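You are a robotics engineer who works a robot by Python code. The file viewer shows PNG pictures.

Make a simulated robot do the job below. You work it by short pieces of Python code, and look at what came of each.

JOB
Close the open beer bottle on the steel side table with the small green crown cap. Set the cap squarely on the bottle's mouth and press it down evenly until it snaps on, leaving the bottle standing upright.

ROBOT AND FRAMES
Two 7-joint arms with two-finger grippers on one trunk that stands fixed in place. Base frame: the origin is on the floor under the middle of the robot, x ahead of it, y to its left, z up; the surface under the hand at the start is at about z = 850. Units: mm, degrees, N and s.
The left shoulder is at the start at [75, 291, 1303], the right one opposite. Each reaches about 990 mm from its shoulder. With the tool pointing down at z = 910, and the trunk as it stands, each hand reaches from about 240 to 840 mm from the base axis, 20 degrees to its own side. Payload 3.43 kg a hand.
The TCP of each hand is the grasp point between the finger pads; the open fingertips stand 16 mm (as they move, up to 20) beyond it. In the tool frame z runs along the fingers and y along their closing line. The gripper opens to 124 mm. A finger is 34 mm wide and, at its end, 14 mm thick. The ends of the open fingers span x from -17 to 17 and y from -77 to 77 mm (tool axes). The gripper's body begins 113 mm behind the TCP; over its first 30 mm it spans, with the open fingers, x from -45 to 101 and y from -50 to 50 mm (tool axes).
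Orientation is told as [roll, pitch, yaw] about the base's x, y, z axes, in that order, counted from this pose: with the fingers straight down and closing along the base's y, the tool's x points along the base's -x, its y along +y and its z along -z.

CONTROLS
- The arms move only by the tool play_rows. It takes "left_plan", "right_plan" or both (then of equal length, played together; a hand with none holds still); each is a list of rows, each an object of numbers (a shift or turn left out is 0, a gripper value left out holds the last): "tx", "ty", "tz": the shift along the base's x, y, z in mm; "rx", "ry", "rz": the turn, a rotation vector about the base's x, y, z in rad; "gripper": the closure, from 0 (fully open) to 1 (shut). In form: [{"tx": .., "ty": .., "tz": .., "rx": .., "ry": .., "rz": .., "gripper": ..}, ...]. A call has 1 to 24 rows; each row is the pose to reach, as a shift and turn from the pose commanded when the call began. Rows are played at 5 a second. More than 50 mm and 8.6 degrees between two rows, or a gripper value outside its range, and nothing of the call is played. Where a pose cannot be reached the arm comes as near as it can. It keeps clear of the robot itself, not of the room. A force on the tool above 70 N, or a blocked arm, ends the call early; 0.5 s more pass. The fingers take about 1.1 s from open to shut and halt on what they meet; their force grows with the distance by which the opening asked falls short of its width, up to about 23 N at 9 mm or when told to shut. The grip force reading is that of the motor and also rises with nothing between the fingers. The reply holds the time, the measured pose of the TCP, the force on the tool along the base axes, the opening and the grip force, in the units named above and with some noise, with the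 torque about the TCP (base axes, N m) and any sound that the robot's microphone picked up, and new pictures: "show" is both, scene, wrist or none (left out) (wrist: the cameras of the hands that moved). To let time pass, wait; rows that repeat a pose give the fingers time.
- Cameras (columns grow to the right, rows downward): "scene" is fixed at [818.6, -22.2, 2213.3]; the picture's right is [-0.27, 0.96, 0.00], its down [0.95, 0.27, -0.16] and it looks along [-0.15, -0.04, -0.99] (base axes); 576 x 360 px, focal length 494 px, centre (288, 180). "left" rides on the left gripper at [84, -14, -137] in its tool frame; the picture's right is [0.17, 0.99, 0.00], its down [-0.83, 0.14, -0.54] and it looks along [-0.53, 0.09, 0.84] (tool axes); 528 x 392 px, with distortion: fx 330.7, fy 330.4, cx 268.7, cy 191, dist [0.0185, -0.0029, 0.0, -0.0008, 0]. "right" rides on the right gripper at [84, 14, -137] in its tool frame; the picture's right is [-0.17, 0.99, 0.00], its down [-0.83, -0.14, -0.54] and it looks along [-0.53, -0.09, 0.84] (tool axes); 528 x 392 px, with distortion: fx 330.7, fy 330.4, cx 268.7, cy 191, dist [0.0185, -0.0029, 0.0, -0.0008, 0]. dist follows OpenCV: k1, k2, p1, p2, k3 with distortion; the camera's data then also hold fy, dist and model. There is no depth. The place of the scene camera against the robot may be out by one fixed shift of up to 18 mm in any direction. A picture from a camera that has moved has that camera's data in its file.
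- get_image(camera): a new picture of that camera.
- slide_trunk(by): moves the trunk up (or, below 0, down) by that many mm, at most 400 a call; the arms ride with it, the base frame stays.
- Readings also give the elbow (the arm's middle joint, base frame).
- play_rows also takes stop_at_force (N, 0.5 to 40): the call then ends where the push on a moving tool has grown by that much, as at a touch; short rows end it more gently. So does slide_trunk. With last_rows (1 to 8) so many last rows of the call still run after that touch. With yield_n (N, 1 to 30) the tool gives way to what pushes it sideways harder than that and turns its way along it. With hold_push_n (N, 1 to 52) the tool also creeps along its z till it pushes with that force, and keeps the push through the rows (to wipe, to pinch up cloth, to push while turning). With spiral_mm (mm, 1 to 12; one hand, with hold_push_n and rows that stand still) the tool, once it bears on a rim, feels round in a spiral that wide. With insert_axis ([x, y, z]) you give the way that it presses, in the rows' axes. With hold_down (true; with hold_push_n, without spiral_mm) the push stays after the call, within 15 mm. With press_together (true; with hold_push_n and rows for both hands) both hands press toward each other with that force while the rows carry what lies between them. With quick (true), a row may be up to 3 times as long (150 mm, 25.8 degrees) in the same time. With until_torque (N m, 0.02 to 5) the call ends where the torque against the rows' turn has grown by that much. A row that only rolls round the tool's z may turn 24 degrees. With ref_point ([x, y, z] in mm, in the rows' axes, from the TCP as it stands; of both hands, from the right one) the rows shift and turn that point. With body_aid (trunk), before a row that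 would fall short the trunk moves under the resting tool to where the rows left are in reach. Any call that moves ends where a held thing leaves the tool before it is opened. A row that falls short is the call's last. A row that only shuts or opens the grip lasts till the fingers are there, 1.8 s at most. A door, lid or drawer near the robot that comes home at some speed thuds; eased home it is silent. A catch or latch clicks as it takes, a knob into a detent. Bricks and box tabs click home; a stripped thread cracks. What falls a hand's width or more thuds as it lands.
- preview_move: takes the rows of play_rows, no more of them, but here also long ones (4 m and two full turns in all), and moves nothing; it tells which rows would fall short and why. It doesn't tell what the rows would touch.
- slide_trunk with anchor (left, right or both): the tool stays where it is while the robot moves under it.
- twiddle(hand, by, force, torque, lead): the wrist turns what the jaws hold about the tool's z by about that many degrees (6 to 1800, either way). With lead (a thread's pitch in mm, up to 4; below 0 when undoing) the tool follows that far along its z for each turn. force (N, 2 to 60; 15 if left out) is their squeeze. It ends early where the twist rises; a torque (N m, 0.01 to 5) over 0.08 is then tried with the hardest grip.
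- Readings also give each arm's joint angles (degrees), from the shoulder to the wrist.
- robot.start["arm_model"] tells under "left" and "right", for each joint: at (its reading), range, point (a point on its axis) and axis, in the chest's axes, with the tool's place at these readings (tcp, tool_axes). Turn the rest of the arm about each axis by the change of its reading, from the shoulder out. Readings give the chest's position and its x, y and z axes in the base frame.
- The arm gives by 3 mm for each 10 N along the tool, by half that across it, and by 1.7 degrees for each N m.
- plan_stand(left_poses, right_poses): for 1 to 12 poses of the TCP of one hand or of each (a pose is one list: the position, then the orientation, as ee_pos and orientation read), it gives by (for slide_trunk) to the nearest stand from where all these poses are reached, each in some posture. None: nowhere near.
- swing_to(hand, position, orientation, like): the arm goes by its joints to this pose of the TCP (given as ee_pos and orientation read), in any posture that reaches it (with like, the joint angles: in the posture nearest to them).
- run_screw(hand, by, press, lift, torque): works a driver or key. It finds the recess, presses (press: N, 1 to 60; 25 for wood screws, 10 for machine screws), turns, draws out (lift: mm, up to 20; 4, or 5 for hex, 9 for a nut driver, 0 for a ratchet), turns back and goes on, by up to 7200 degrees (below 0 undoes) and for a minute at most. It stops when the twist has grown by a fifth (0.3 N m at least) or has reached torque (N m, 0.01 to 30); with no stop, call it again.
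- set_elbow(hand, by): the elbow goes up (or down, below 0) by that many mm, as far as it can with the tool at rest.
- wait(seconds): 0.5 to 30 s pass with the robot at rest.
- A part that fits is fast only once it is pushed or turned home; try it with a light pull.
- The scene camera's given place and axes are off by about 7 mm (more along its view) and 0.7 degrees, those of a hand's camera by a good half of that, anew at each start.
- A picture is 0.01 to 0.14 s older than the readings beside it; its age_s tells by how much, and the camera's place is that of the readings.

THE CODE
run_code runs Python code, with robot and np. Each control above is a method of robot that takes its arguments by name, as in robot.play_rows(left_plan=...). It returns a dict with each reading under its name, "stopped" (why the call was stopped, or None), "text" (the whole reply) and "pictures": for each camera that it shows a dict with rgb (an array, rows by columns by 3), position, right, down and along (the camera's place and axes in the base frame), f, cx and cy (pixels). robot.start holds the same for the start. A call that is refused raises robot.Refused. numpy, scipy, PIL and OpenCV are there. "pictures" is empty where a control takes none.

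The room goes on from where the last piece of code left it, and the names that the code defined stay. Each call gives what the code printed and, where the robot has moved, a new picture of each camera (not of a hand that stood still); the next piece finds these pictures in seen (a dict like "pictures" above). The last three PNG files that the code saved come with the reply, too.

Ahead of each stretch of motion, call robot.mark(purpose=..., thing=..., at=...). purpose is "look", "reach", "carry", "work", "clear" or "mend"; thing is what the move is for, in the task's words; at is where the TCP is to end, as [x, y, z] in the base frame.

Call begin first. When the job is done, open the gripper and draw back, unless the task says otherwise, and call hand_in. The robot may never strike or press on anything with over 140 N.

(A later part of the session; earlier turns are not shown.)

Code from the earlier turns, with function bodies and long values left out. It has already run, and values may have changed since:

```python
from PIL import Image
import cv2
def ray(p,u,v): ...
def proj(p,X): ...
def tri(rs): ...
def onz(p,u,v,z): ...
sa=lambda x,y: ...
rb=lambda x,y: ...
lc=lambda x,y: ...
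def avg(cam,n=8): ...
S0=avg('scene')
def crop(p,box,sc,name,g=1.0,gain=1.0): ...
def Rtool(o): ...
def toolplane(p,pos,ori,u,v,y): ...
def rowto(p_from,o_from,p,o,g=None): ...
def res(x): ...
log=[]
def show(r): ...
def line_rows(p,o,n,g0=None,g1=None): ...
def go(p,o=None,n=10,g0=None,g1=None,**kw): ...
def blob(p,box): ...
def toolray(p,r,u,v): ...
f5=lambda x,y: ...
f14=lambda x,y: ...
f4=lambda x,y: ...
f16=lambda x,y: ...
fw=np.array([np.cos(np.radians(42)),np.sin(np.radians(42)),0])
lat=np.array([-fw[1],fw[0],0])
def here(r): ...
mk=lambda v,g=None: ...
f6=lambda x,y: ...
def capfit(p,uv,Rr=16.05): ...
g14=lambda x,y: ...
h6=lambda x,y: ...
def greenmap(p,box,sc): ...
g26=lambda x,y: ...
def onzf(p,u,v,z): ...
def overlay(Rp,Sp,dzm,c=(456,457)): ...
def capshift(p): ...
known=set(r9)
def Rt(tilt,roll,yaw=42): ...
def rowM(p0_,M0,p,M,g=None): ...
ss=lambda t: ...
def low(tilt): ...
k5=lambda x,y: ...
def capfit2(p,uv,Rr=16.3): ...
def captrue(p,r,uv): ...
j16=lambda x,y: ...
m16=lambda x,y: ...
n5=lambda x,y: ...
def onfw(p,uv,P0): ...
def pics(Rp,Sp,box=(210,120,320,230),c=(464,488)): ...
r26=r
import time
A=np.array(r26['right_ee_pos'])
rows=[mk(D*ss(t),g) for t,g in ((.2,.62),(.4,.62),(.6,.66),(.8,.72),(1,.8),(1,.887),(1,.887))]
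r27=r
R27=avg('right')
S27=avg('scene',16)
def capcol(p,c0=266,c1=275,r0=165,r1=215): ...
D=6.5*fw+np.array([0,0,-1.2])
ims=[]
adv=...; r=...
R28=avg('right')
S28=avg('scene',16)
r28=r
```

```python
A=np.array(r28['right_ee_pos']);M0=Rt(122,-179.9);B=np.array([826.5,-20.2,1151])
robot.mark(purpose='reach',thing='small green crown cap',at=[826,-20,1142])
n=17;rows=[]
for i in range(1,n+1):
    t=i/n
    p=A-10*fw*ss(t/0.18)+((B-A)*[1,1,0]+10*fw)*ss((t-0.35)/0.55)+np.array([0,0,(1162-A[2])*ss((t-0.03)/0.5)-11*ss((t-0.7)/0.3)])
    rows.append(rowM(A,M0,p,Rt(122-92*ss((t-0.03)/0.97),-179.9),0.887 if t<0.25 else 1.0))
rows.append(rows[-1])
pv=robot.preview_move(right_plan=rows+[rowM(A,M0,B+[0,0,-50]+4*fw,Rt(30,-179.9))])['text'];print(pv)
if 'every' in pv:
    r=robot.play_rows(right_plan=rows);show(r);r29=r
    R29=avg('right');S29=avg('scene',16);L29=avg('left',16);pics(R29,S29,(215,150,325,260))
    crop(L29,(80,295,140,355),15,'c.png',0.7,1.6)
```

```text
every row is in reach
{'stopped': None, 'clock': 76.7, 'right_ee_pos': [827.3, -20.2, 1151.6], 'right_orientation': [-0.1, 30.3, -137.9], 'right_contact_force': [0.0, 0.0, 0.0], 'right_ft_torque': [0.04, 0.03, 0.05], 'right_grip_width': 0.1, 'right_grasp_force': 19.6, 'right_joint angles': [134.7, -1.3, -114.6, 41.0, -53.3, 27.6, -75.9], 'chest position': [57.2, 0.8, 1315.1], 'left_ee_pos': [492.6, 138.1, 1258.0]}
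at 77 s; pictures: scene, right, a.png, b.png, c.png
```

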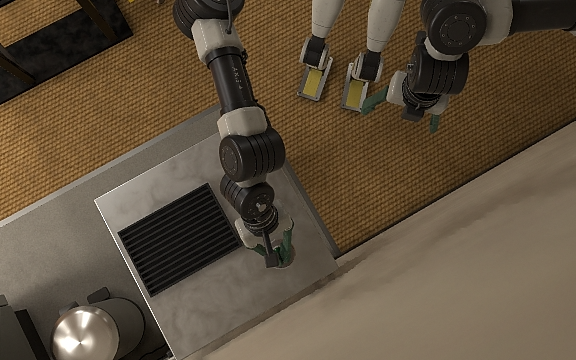

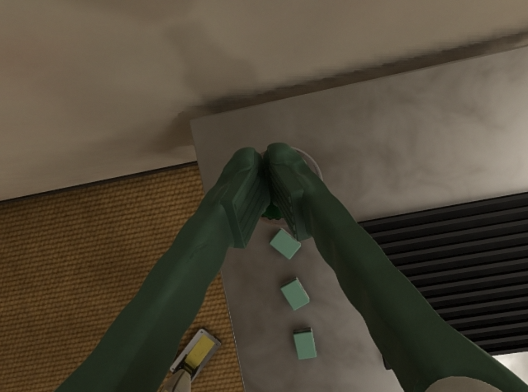

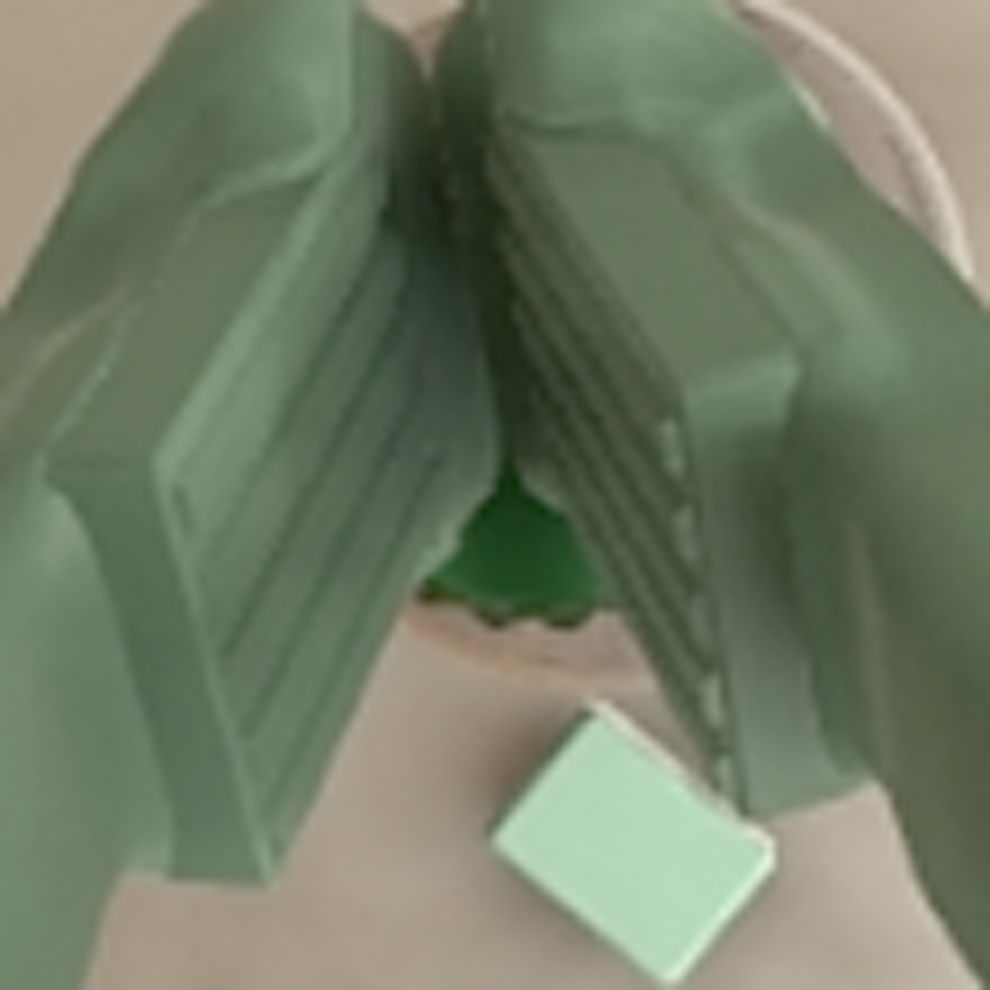

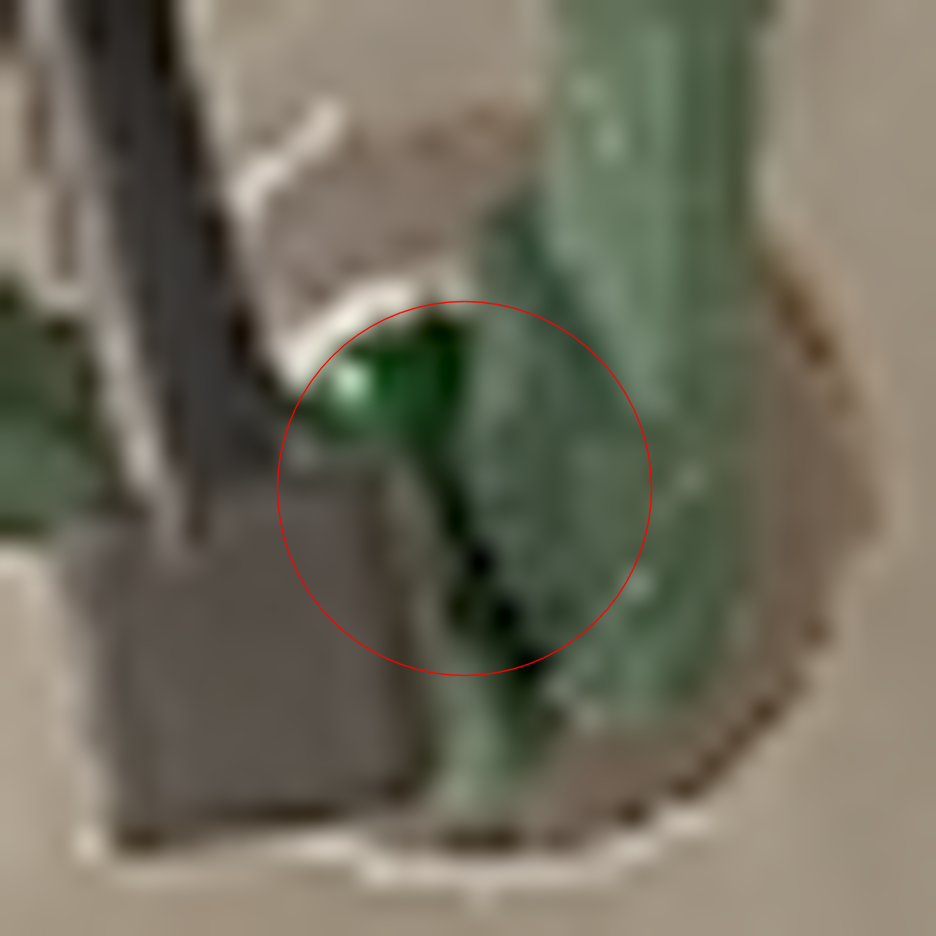

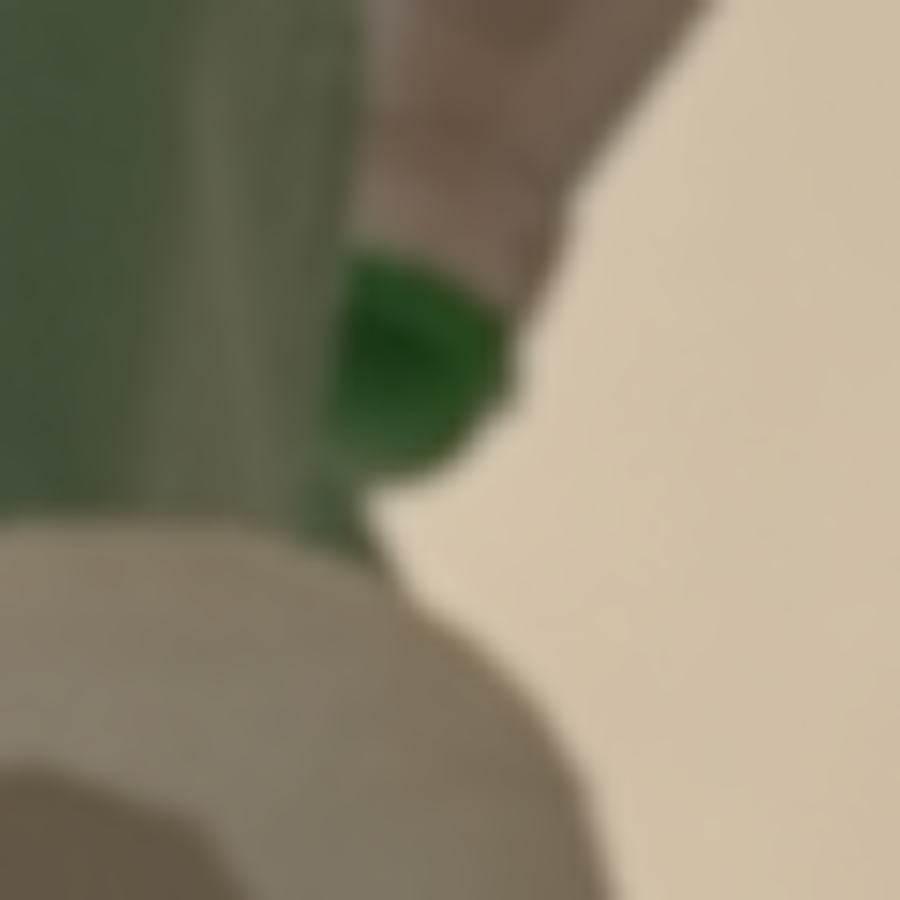

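```python
D=1.8*fw+0.3*lat
rows=[mk(D*min(1,(i+1)/2)+np.array([0,0,-z])) for i,z in enumerate((2,4.5,6,7,8,9,10,11,12,13,14,15,16))]
r=robot.play_rows(right_plan=rows,stop_at_force=3);show(r);r30=r;print(r.get('heard'))
R30=avg('right');S30=avg('scene',16);L30=avg('left',16);pics(R30,S30,(215,150,325,260))
crop(L30,(80,295,140,355),15,'c.png',0.7,1.6)
```

```text
{'stopped': "stopped in row 12 (right hand): the force on the tool changed by as much as was asked; the commanded pose now lies on the row's line, as far along as the tool got", 'clock': 79.6, 'right_ee_pos': [828.1, -19.9, 1139.5], 'right_orientation': [-0.3, 29.9, -138.2], 'right_contact_force': [-0.4, -1.0, 0.0], 'right_ft_torque': [0.0, -0.01, 0.02], 'right_grip_width': 0.1, 'right_grasp_force': 18.1, 'right_joint angles': [133.6, -2.4, -115.6, 39.0, -52.8, 28.5, -76.3], 'chest position': [57.1, 1.2, 1315.0], 'left_ee_pos': [492.5, 138.4, 1257.9]}
None
at 80 s; pictures: scene, right, a.png, b.png, c.png
```

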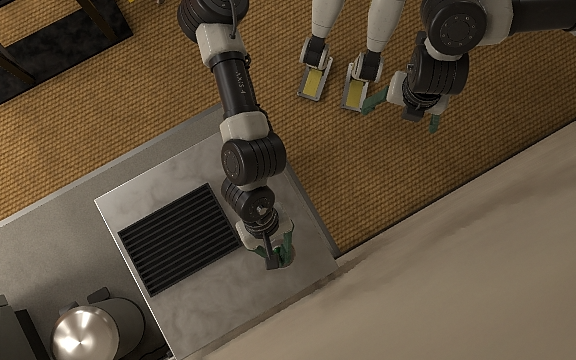

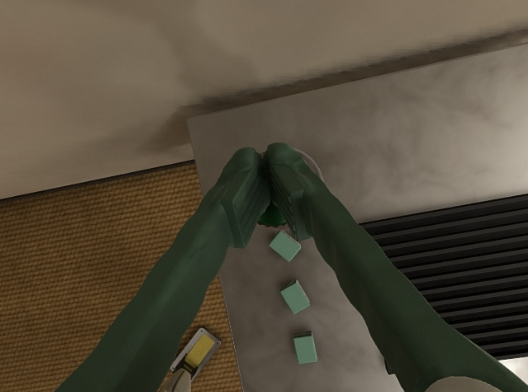

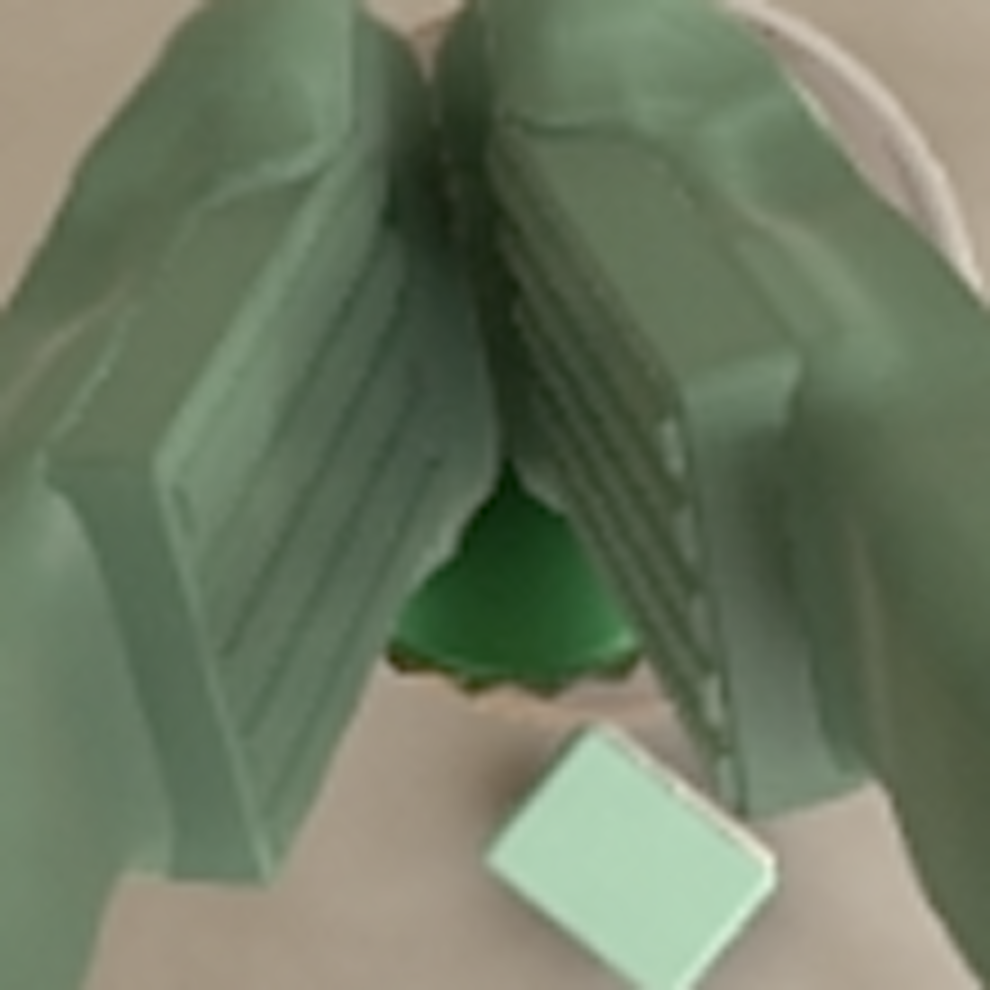

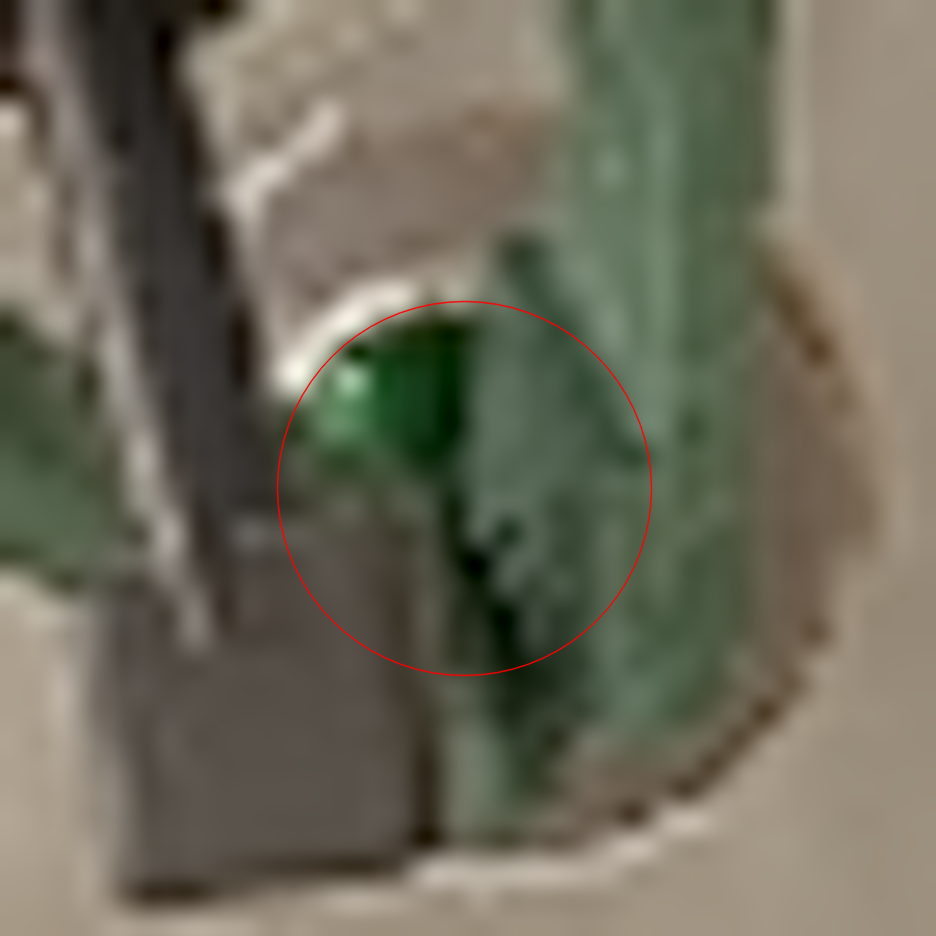

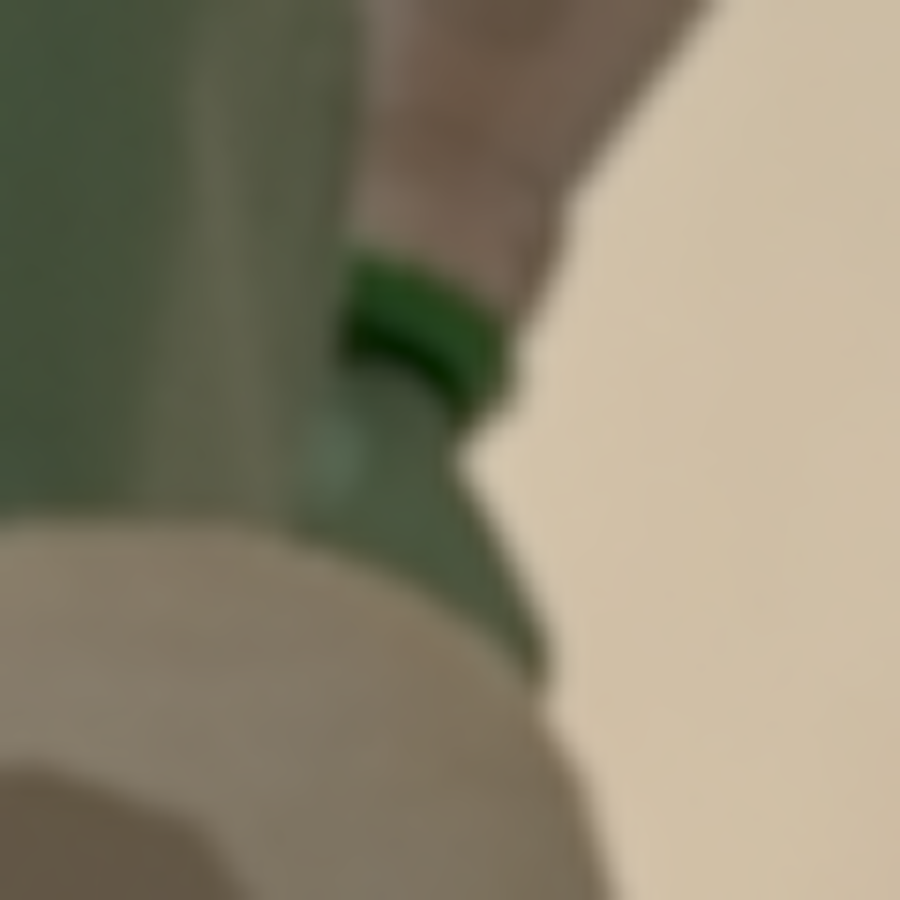

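```python
robot.mark(purpose='work',thing='small green crown cap',at=[828,-20,1138])
r=r30;off=np.zeros(3);F=np.zeros(3)
for step,comp in ((12,0.10),(9,0.03),(8,0.0),(6,-0.03),(4.5,-0.03)):
    if F[2]+step*1.65>66: step=(65-F[2])/1.65
    if step<1:break
    tot=(comp*fw+np.array([0,0,-1.]))*step+np.clip(np.r_[F[:2],0]*0.25,-1,1);off+=tot
    n=int(np.ceil(step/2.5))
    r=robot.play_rows(right_plan=[mk(tot*(i+1)/n) for i in range(n)]+[mk(tot)]*2);log.append(r)
    F=np.array(r.get('right_mean force',r['right_contact_force']))
    print(r['stopped'],r['right_ee_pos'],r['right_orientation'],'F',(F@fw).round(1),(F@lat).round(1),F[2],r['right_ft_torque'],r['right_grip_width'],{k:r[k] for k in set(r)-known})
    if r['stopped'] or r.get('heard') or r['right_ee_pos'][2]<1137 or np.hypot(*F[:2])>0.15*(F[2]+7): break
R31=avg('right');S31=avg('scene',16);L31=avg('left',16);r31=r;pics(R31,S31,(215,150,325,260))
crop(L31,(80,295,140,355),15,'c.png',0.7,1.6);print(off)
```

```text
None [829.0, -19.3, 1139.4] [-0.1, 30.4, -138.0] F -0.3 0.3 19.19 [-0.05, 0.05, -0.02] 0.1 {}
None [828.9, -19.4, 1139.2] [0.1, 30.9, -138.0] F -0.1 0.6 35.15 [-0.07, 0.14, 0.01] 0.1 {}
None [828.5, -19.2, 1138.9] [0.3, 31.2, -137.9] F 0.7 -1.6 45.71 [-0.14, 0.11, -0.02] 0.1 {}
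None [828.6, -18.7, 1137.7] [0.5, 31.5, -138.0] F -0.7 -2.3 55.04 [-0.16, 0.2, 0.03] 0.1 {'heard': 'snap'}
[  1.14615682   0.77567848 -35.        ]
at 85 s; pictures: scene, left, a.png, b.png, c.png
```

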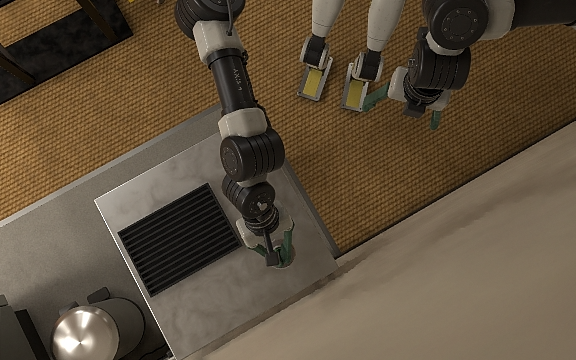

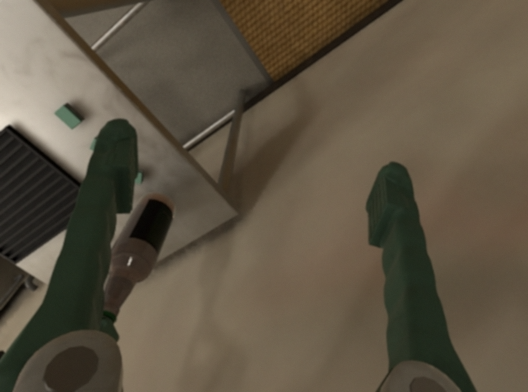

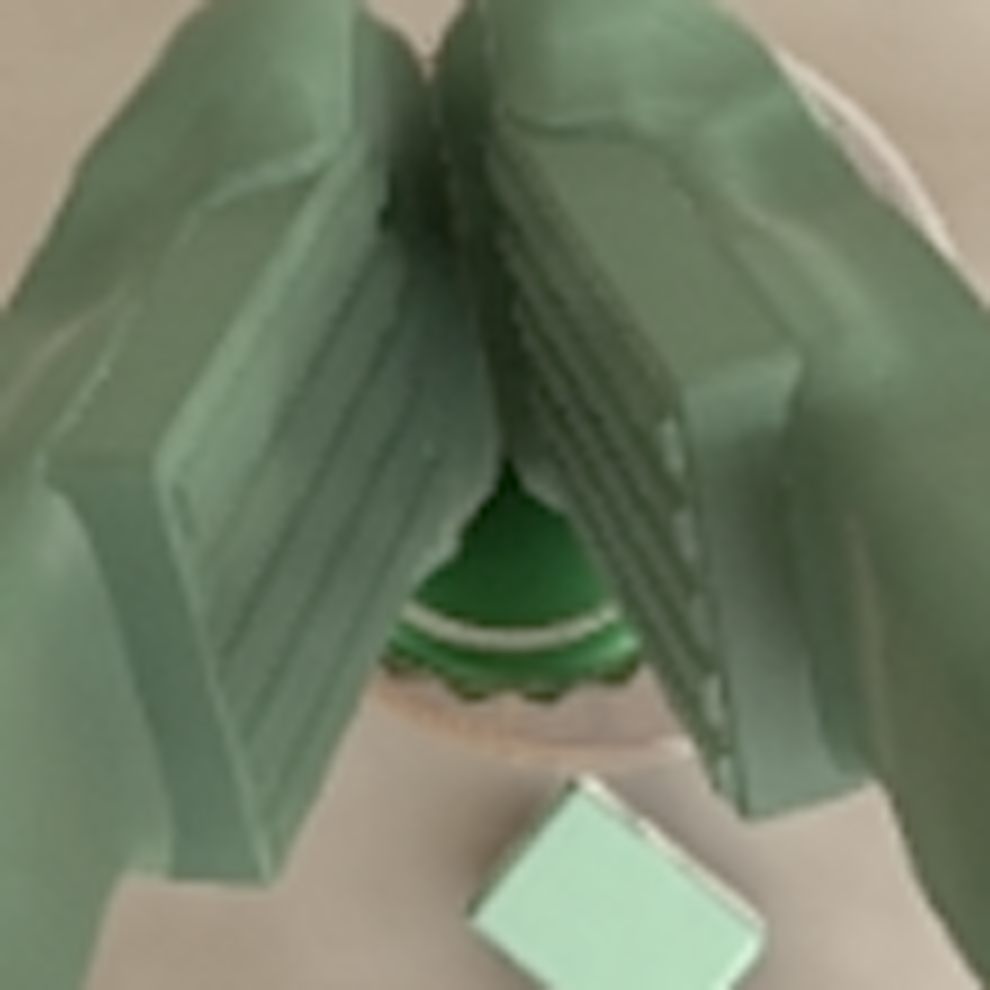

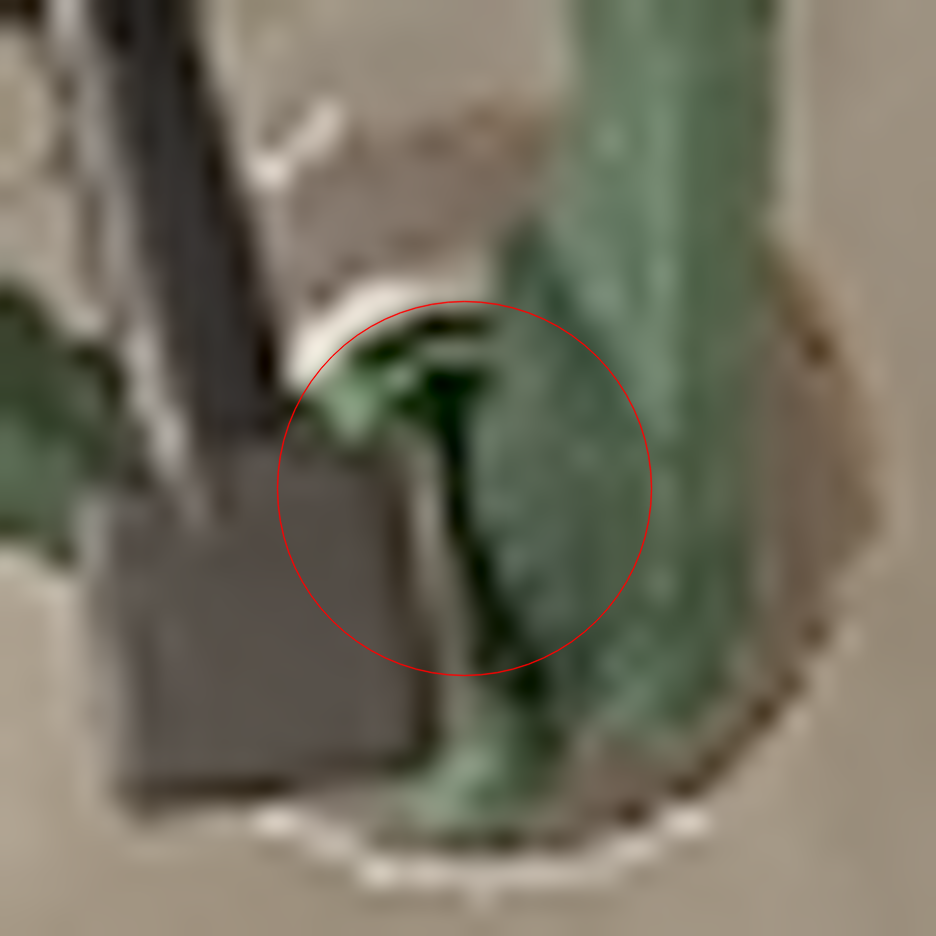

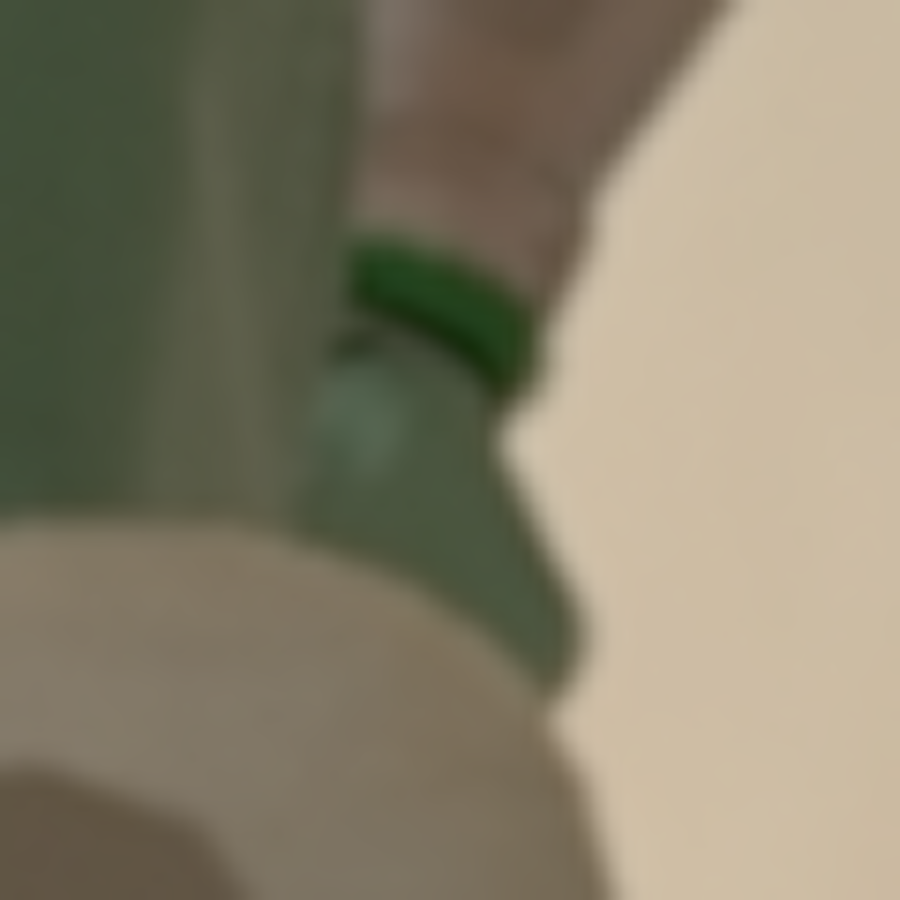

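```python
robot.mark(purpose='clear',thing='small green crown cap',at=[828,-20,1146])
back=-off*[1,1,0]
rows=[mk(back*ss((z-8)/24)+np.array([0,0,z]),g) for z,g in ((3,1),(8,1),(14,1),(20,1),(25,1),(29,1),(32,1),(35,1),(38,1),(41,1),(42,.85),(42,.65),(42,.65))]
r=robot.play_rows(right_plan=rows);show(r);r32=r;print(r.get('heard'))
R32=avg('right');S32=avg('scene',16);L32=avg('left',16);pics(R32,S32,(215,135,325,245))
crop(L32,(80,295,140,355),15,'c.png',0.7,1.6)
```

```text
{'stopped': None, 'clock': 87.8, 'right_ee_pos': [827.4, -18.7, 1145.9], 'right_orientation': [-0.1, 30.1, -138.1], 'right_contact_force': [0.6, 0.3, -0.2], 'right_ft_torque': [0.01, -0.02, -0.01], 'right_grip_width': 43.1, 'right_grasp_force': 0.0, 'right_joint angles': [134.2, -2.1, -115.2, 39.7, -53.3, 28.1, -76.1], 'chest position': [56.5, -0.1, 1315.7], 'left_ee_pos': [494.4, 138.0, 1257.6]}
None
at 88 s; pictures: scene, right, left, a.png, b.png, c.png
```

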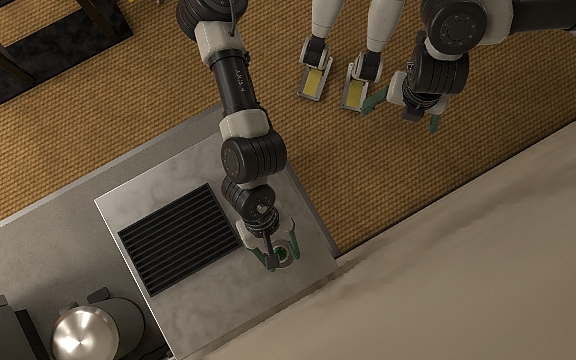

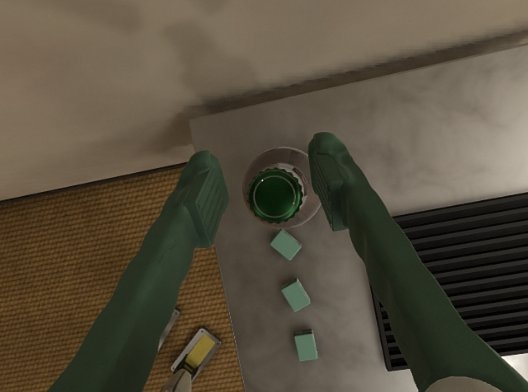

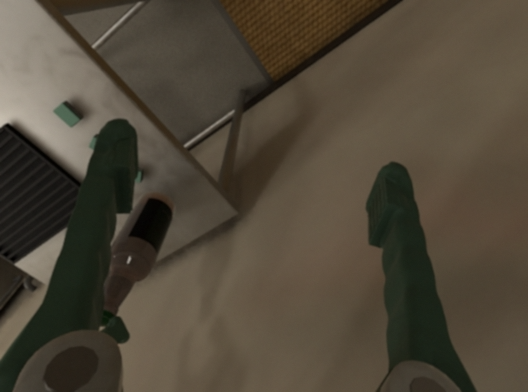

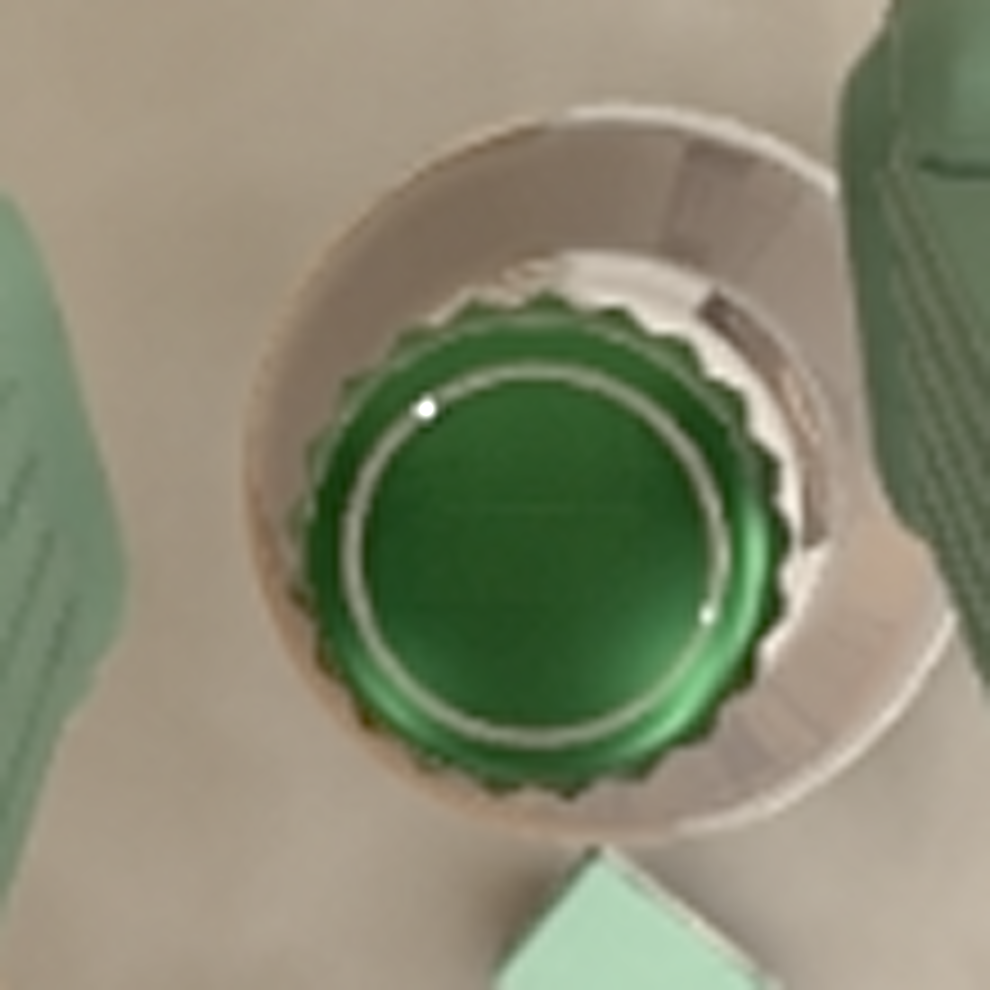

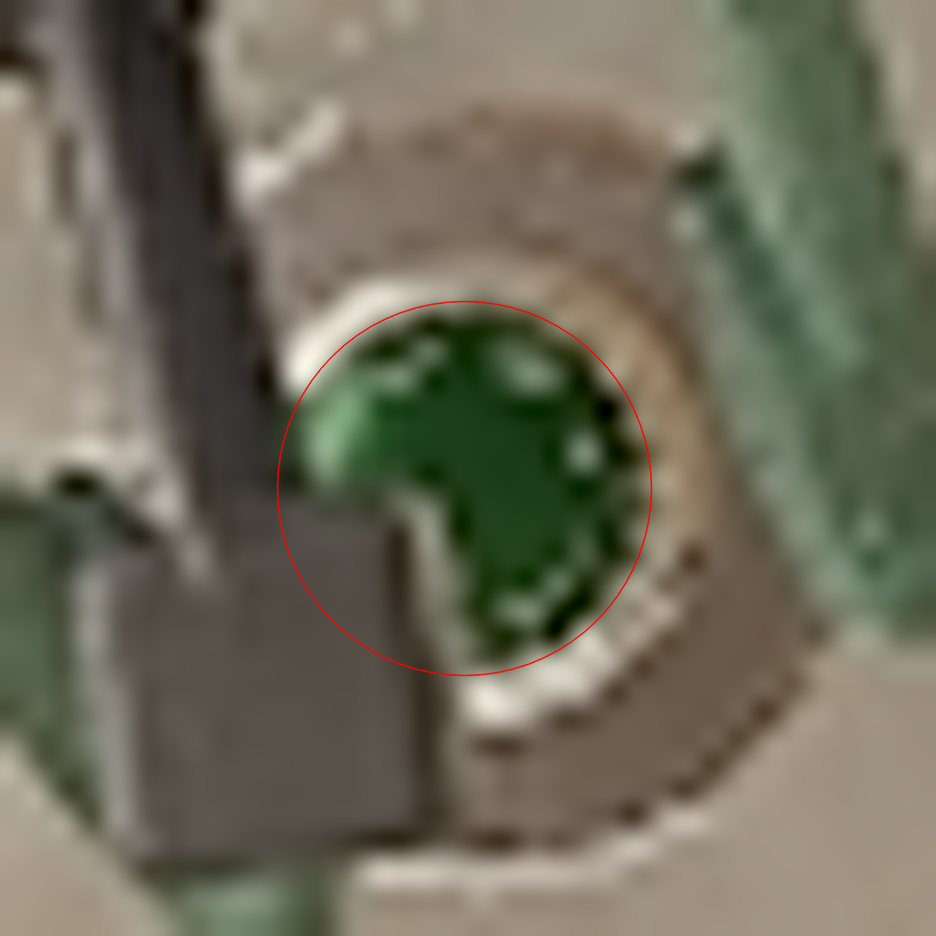

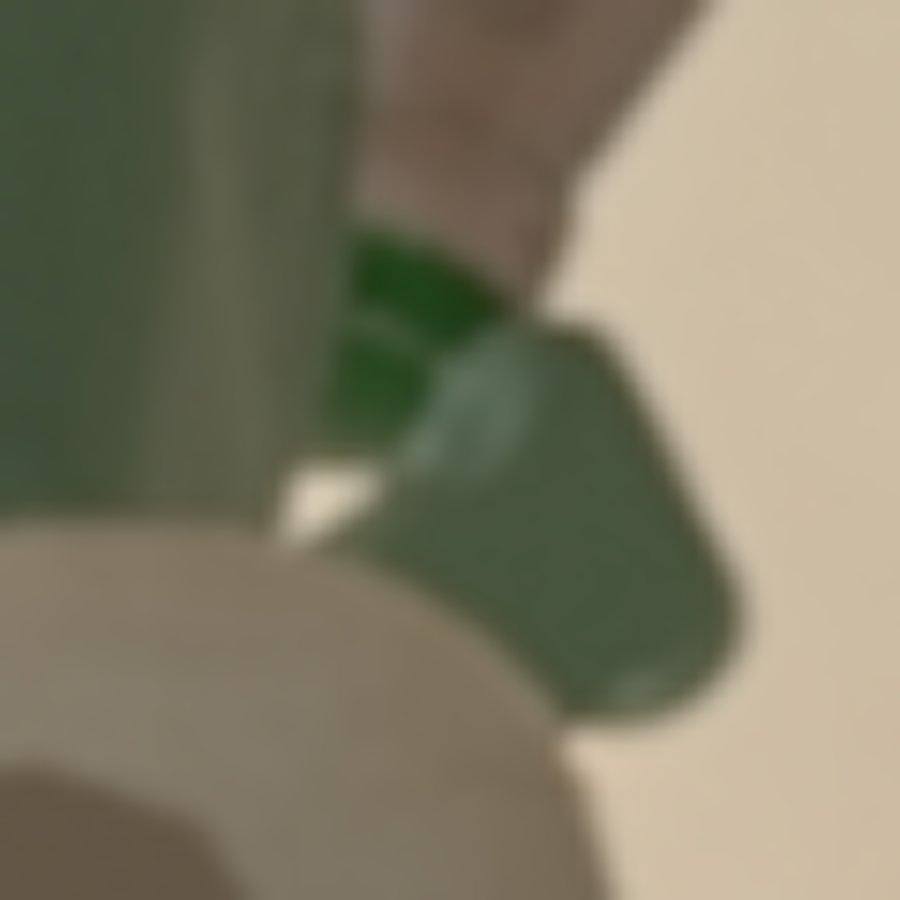

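```python
robot.mark(purpose='work',thing='small green crown cap',at=[827,-20,1130])
D=-0.7*lat-0.7*fw+np.array([0,0,-16.5])
rows=[mk(D*ss(t),0.65) for t in (.25,.5,.75,1)]+[mk(D,g) for g in (0.70,)]
r=robot.play_rows(right_plan=rows);show(r)
Rk=avg('right',4);c_,e_=None,None
a=Rk['f32'];print(r['right_grip_width'])
crop(Rk,(215,135,325,245),9,'c.png',0.7,1.8)
r=robot.play_rows(right_plan=[mk([0,0,0],g) for g in (0.745,0.785,0.785,0.785,0.785)]);show(r);print(r.get('right_mean force'),r.get('heard'));r33=r
if r['right_grip_width']>28 and r['right_grasp_force']>3:
    r=robot.play_rows(right_plan=[mk([0,0,z]) for z in (1,2,2,2,2)]);show(r);print(r.get('right_mean force'),r.get('heard'))
R34=avg('right');S34=avg('scene',16);r34=r;pics(R34,S34,(215,135,325,245))
```

```text
{'stopped': None, 'clock': 89.4, 'right_ee_pos': [827.9, -20.4, 1129.5], 'right_orientation': [-0.2, 30.0, -138.1], 'right_contact_force': [0.1, 0.2, -0.3], 'right_ft_torque': [0.02, -0.01, 0.0], 'right_grip_width': 36.8, 'right_grasp_force': 0.0, 'right_joint angles': [132.9, -1.4, -114.8, 40.9, -52.3, 26.4, -75.9], 'chest position': [56.6, -0.2, 1315.7], 'left_ee_pos': [494.4, 138.0, 1257.2]}
36.8
{'stopped': None, 'clock': 91.0, 'right_ee_pos': [828.0, -20.2, 1129.8], 'right_orientation': [-0.1, 30.0, -138.2], 'right_contact_force': [0.5, 1.0, 0.1], 'right_ft_torque': [0.06, -0.04, -0.03], 'right_grip_width': 30.3, 'right_grasp_force': 6.9, 'right_joint angles': [132.9, -1.4, -114.8, 40.9, -52.3, 26.4, -75.9], 'chest position': [56.5, -0.0, 1315.7], 'left_ee_pos': [494.4, 138.1, 1257.1]}
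[0.3, 0.37, -0.05] None
{'stopped': None, 'clock': 92.1, 'right_ee_pos': [828.7, -17.8, 1131.3], 'right_orientation': [-0.2, 30.2, -138.1], 'right_contact_force': [0.6, 2.9, 0.5], 'right_ft_torque': [0.01, 0.01, 0.0], 'right_grip_width': 29.0, 'right_grasp_force': 3.5, 'right_joint angles': [132.9, -1.8, -115.1, 40.0, -52.3, 27.0, -76.1], 'chest position': [56.5, -0.0, 1315.7], 'left_ee_pos': [494.3, 138.1, 1257.1]}
[0.24, 1.58, 0.41] None
at 92 s; pictures: scene, right, c.png, a.png, b.png
```

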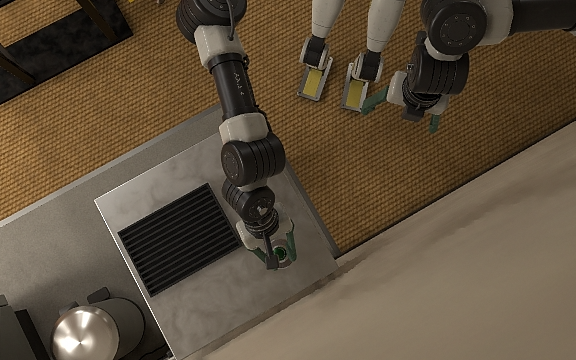

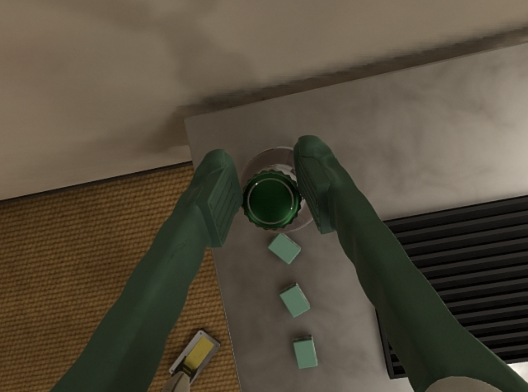

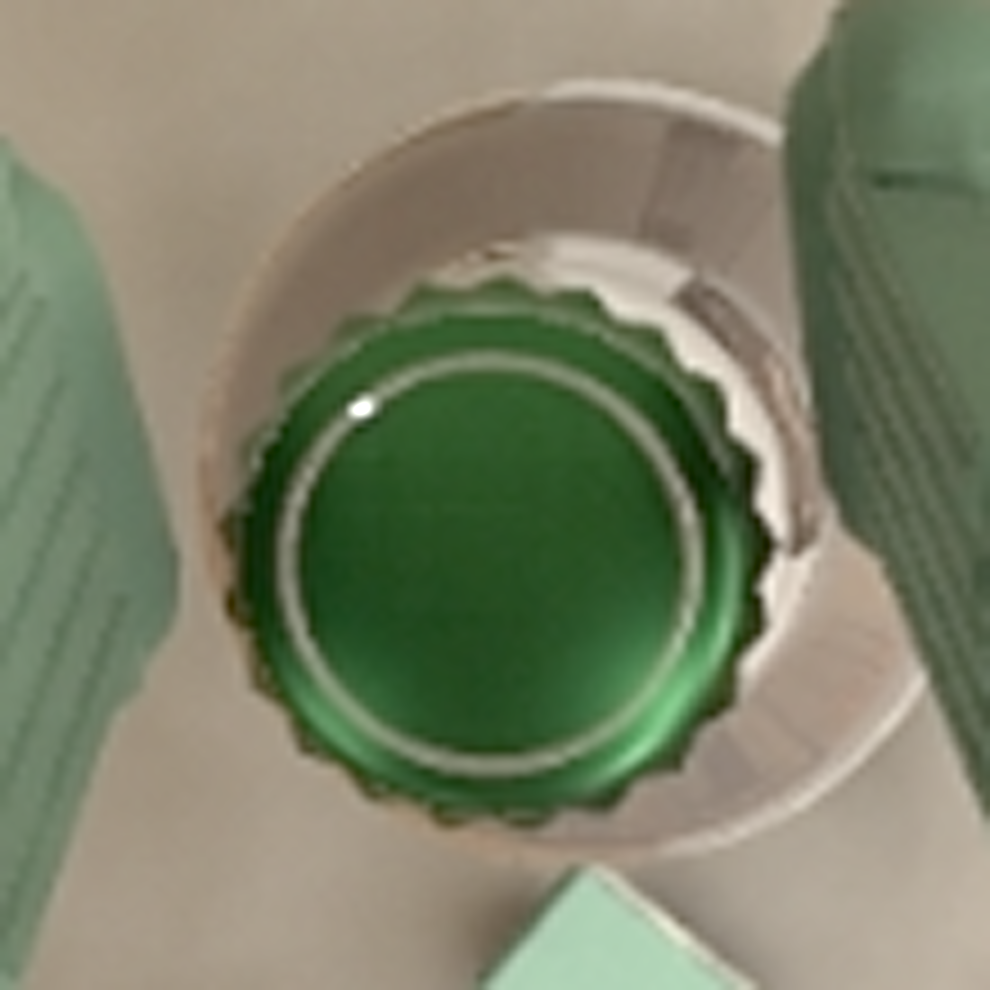

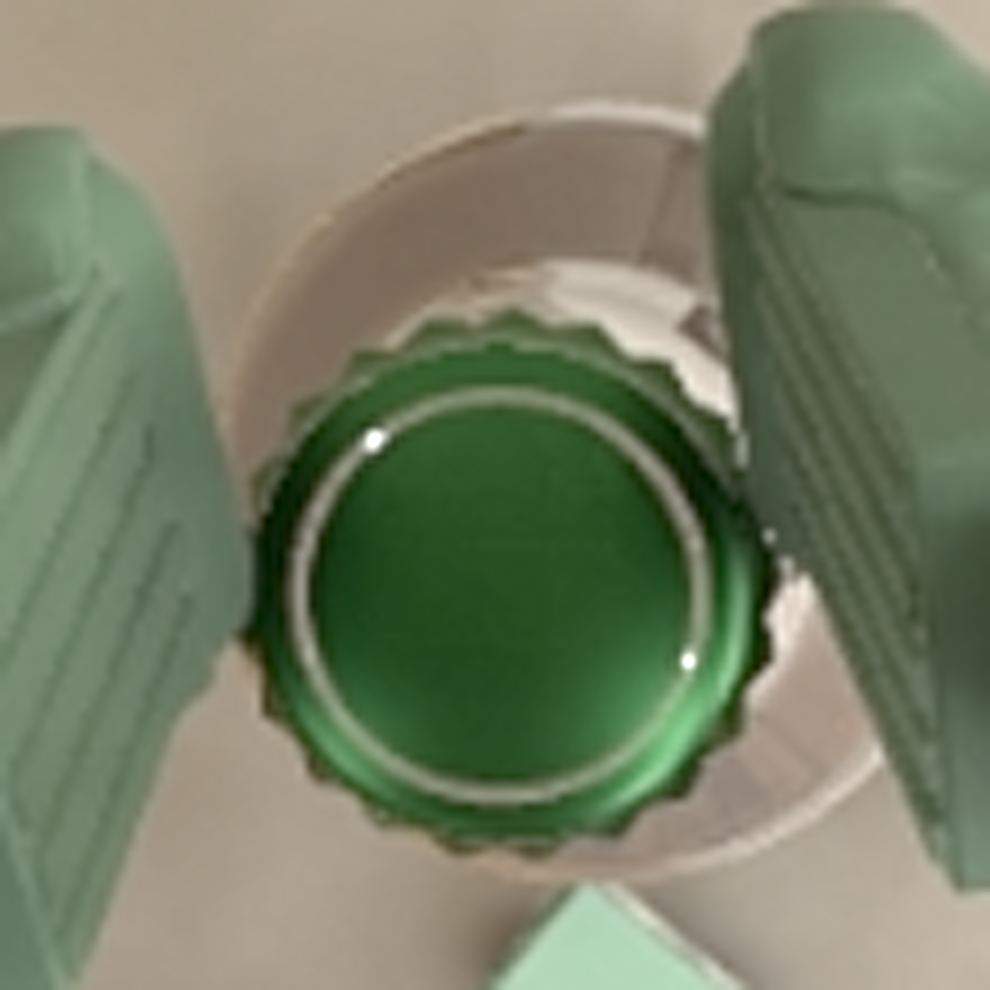

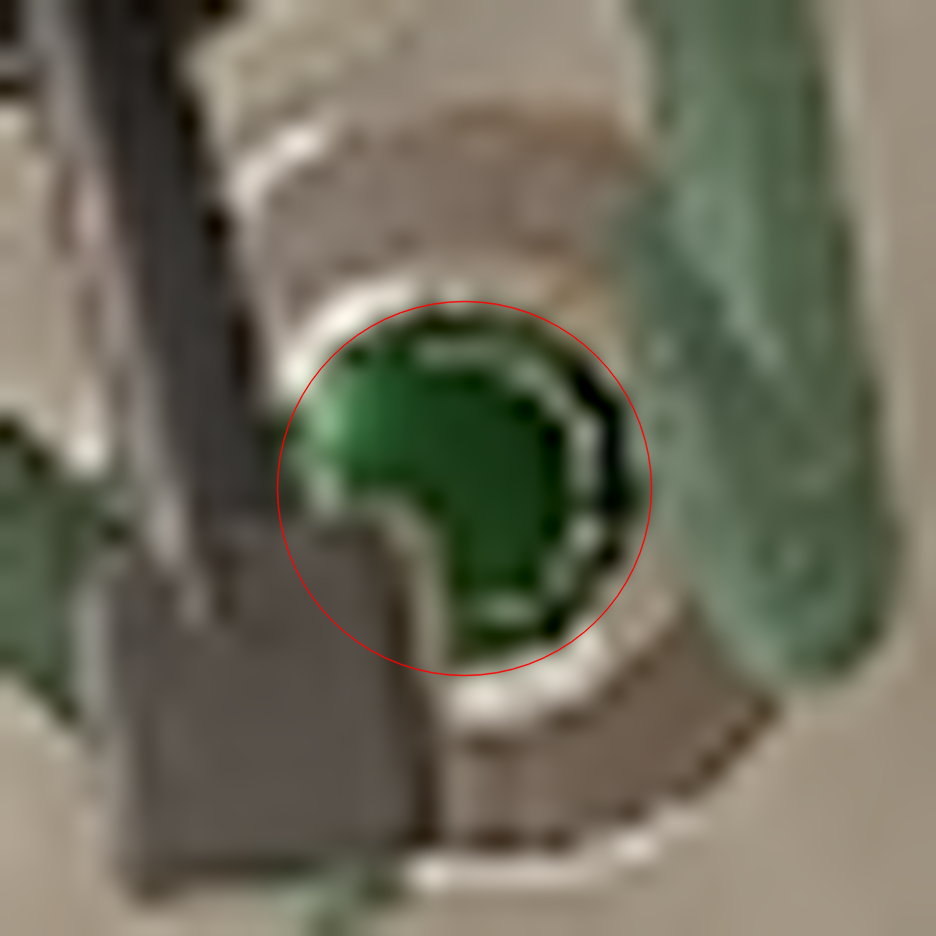

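```python
A=np.array(r34['right_ee_pos']);D=-135*fw-45*lat+np.array([0,0,60.])
robot.mark(purpose='clear',thing='beer bottle',at=[float(v) for v in (A+D).round()])
rows=[mk([0,0,0],0.72),mk([0,0,0],0.62),mk([0,0,2],0.52)]
n=10
for i in range(1,n+1):
    t=i/n;rows.append(mk(-135*fw*ss((t-0.1)/0.9)-45*lat*ss((t-0.3)/0.7)+np.array([0,0,2+58*ss(t/0.7)]),max(0,0.52-0.09*i)))
print(robot.preview_move(right_plan=rows)['text'])
r=robot.play_rows(right_plan=rows);show(r);print(r.get('heard'))
S35=avg('scene',16);L35=avg('left',16);R35=avg('right')
Image.fromarray(np.hstack([crop(S0,(215,160,315,280),6,None,0.8,1.5),crop(S35,(215,160,315,280),6,None,0.8,1.5)])).save('a.png')
a=crop(S35,(262,235,298,271),26,None,0.8,1.6).copy();cv2.circle(a,(464,488),int(7.2*26),(255,0,0),1,cv2.LINE_AA);Image.fromarray(a).save('b.png')
crop(L35,(70,180,200,345),6,'c.png',0.7,1.6)
```

```text
every row is in reach
{'stopped': None, 'clock': 95.5, 'right_ee_pos': [756.7, -143.5, 1191.9], 'right_orientation': [0.0, 30.0, -138.2], 'right_contact_force': [0.0, -0.7, -0.1], 'right_ft_torque': [0.01, -0.03, -0.05], 'right_grip_width': 123.7, 'right_grasp_force': 0.0, 'right_joint angles': [141.9, 23.8, -107.4, 74.3, -58.6, 18.0, -73.3], 'chest position': [56.5, -0.2, 1315.7], 'left_ee_pos': [494.4, 137.9, 1257.1]}
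None
at 96 s; pictures: scene, right, a.png, b.png, c.png
```

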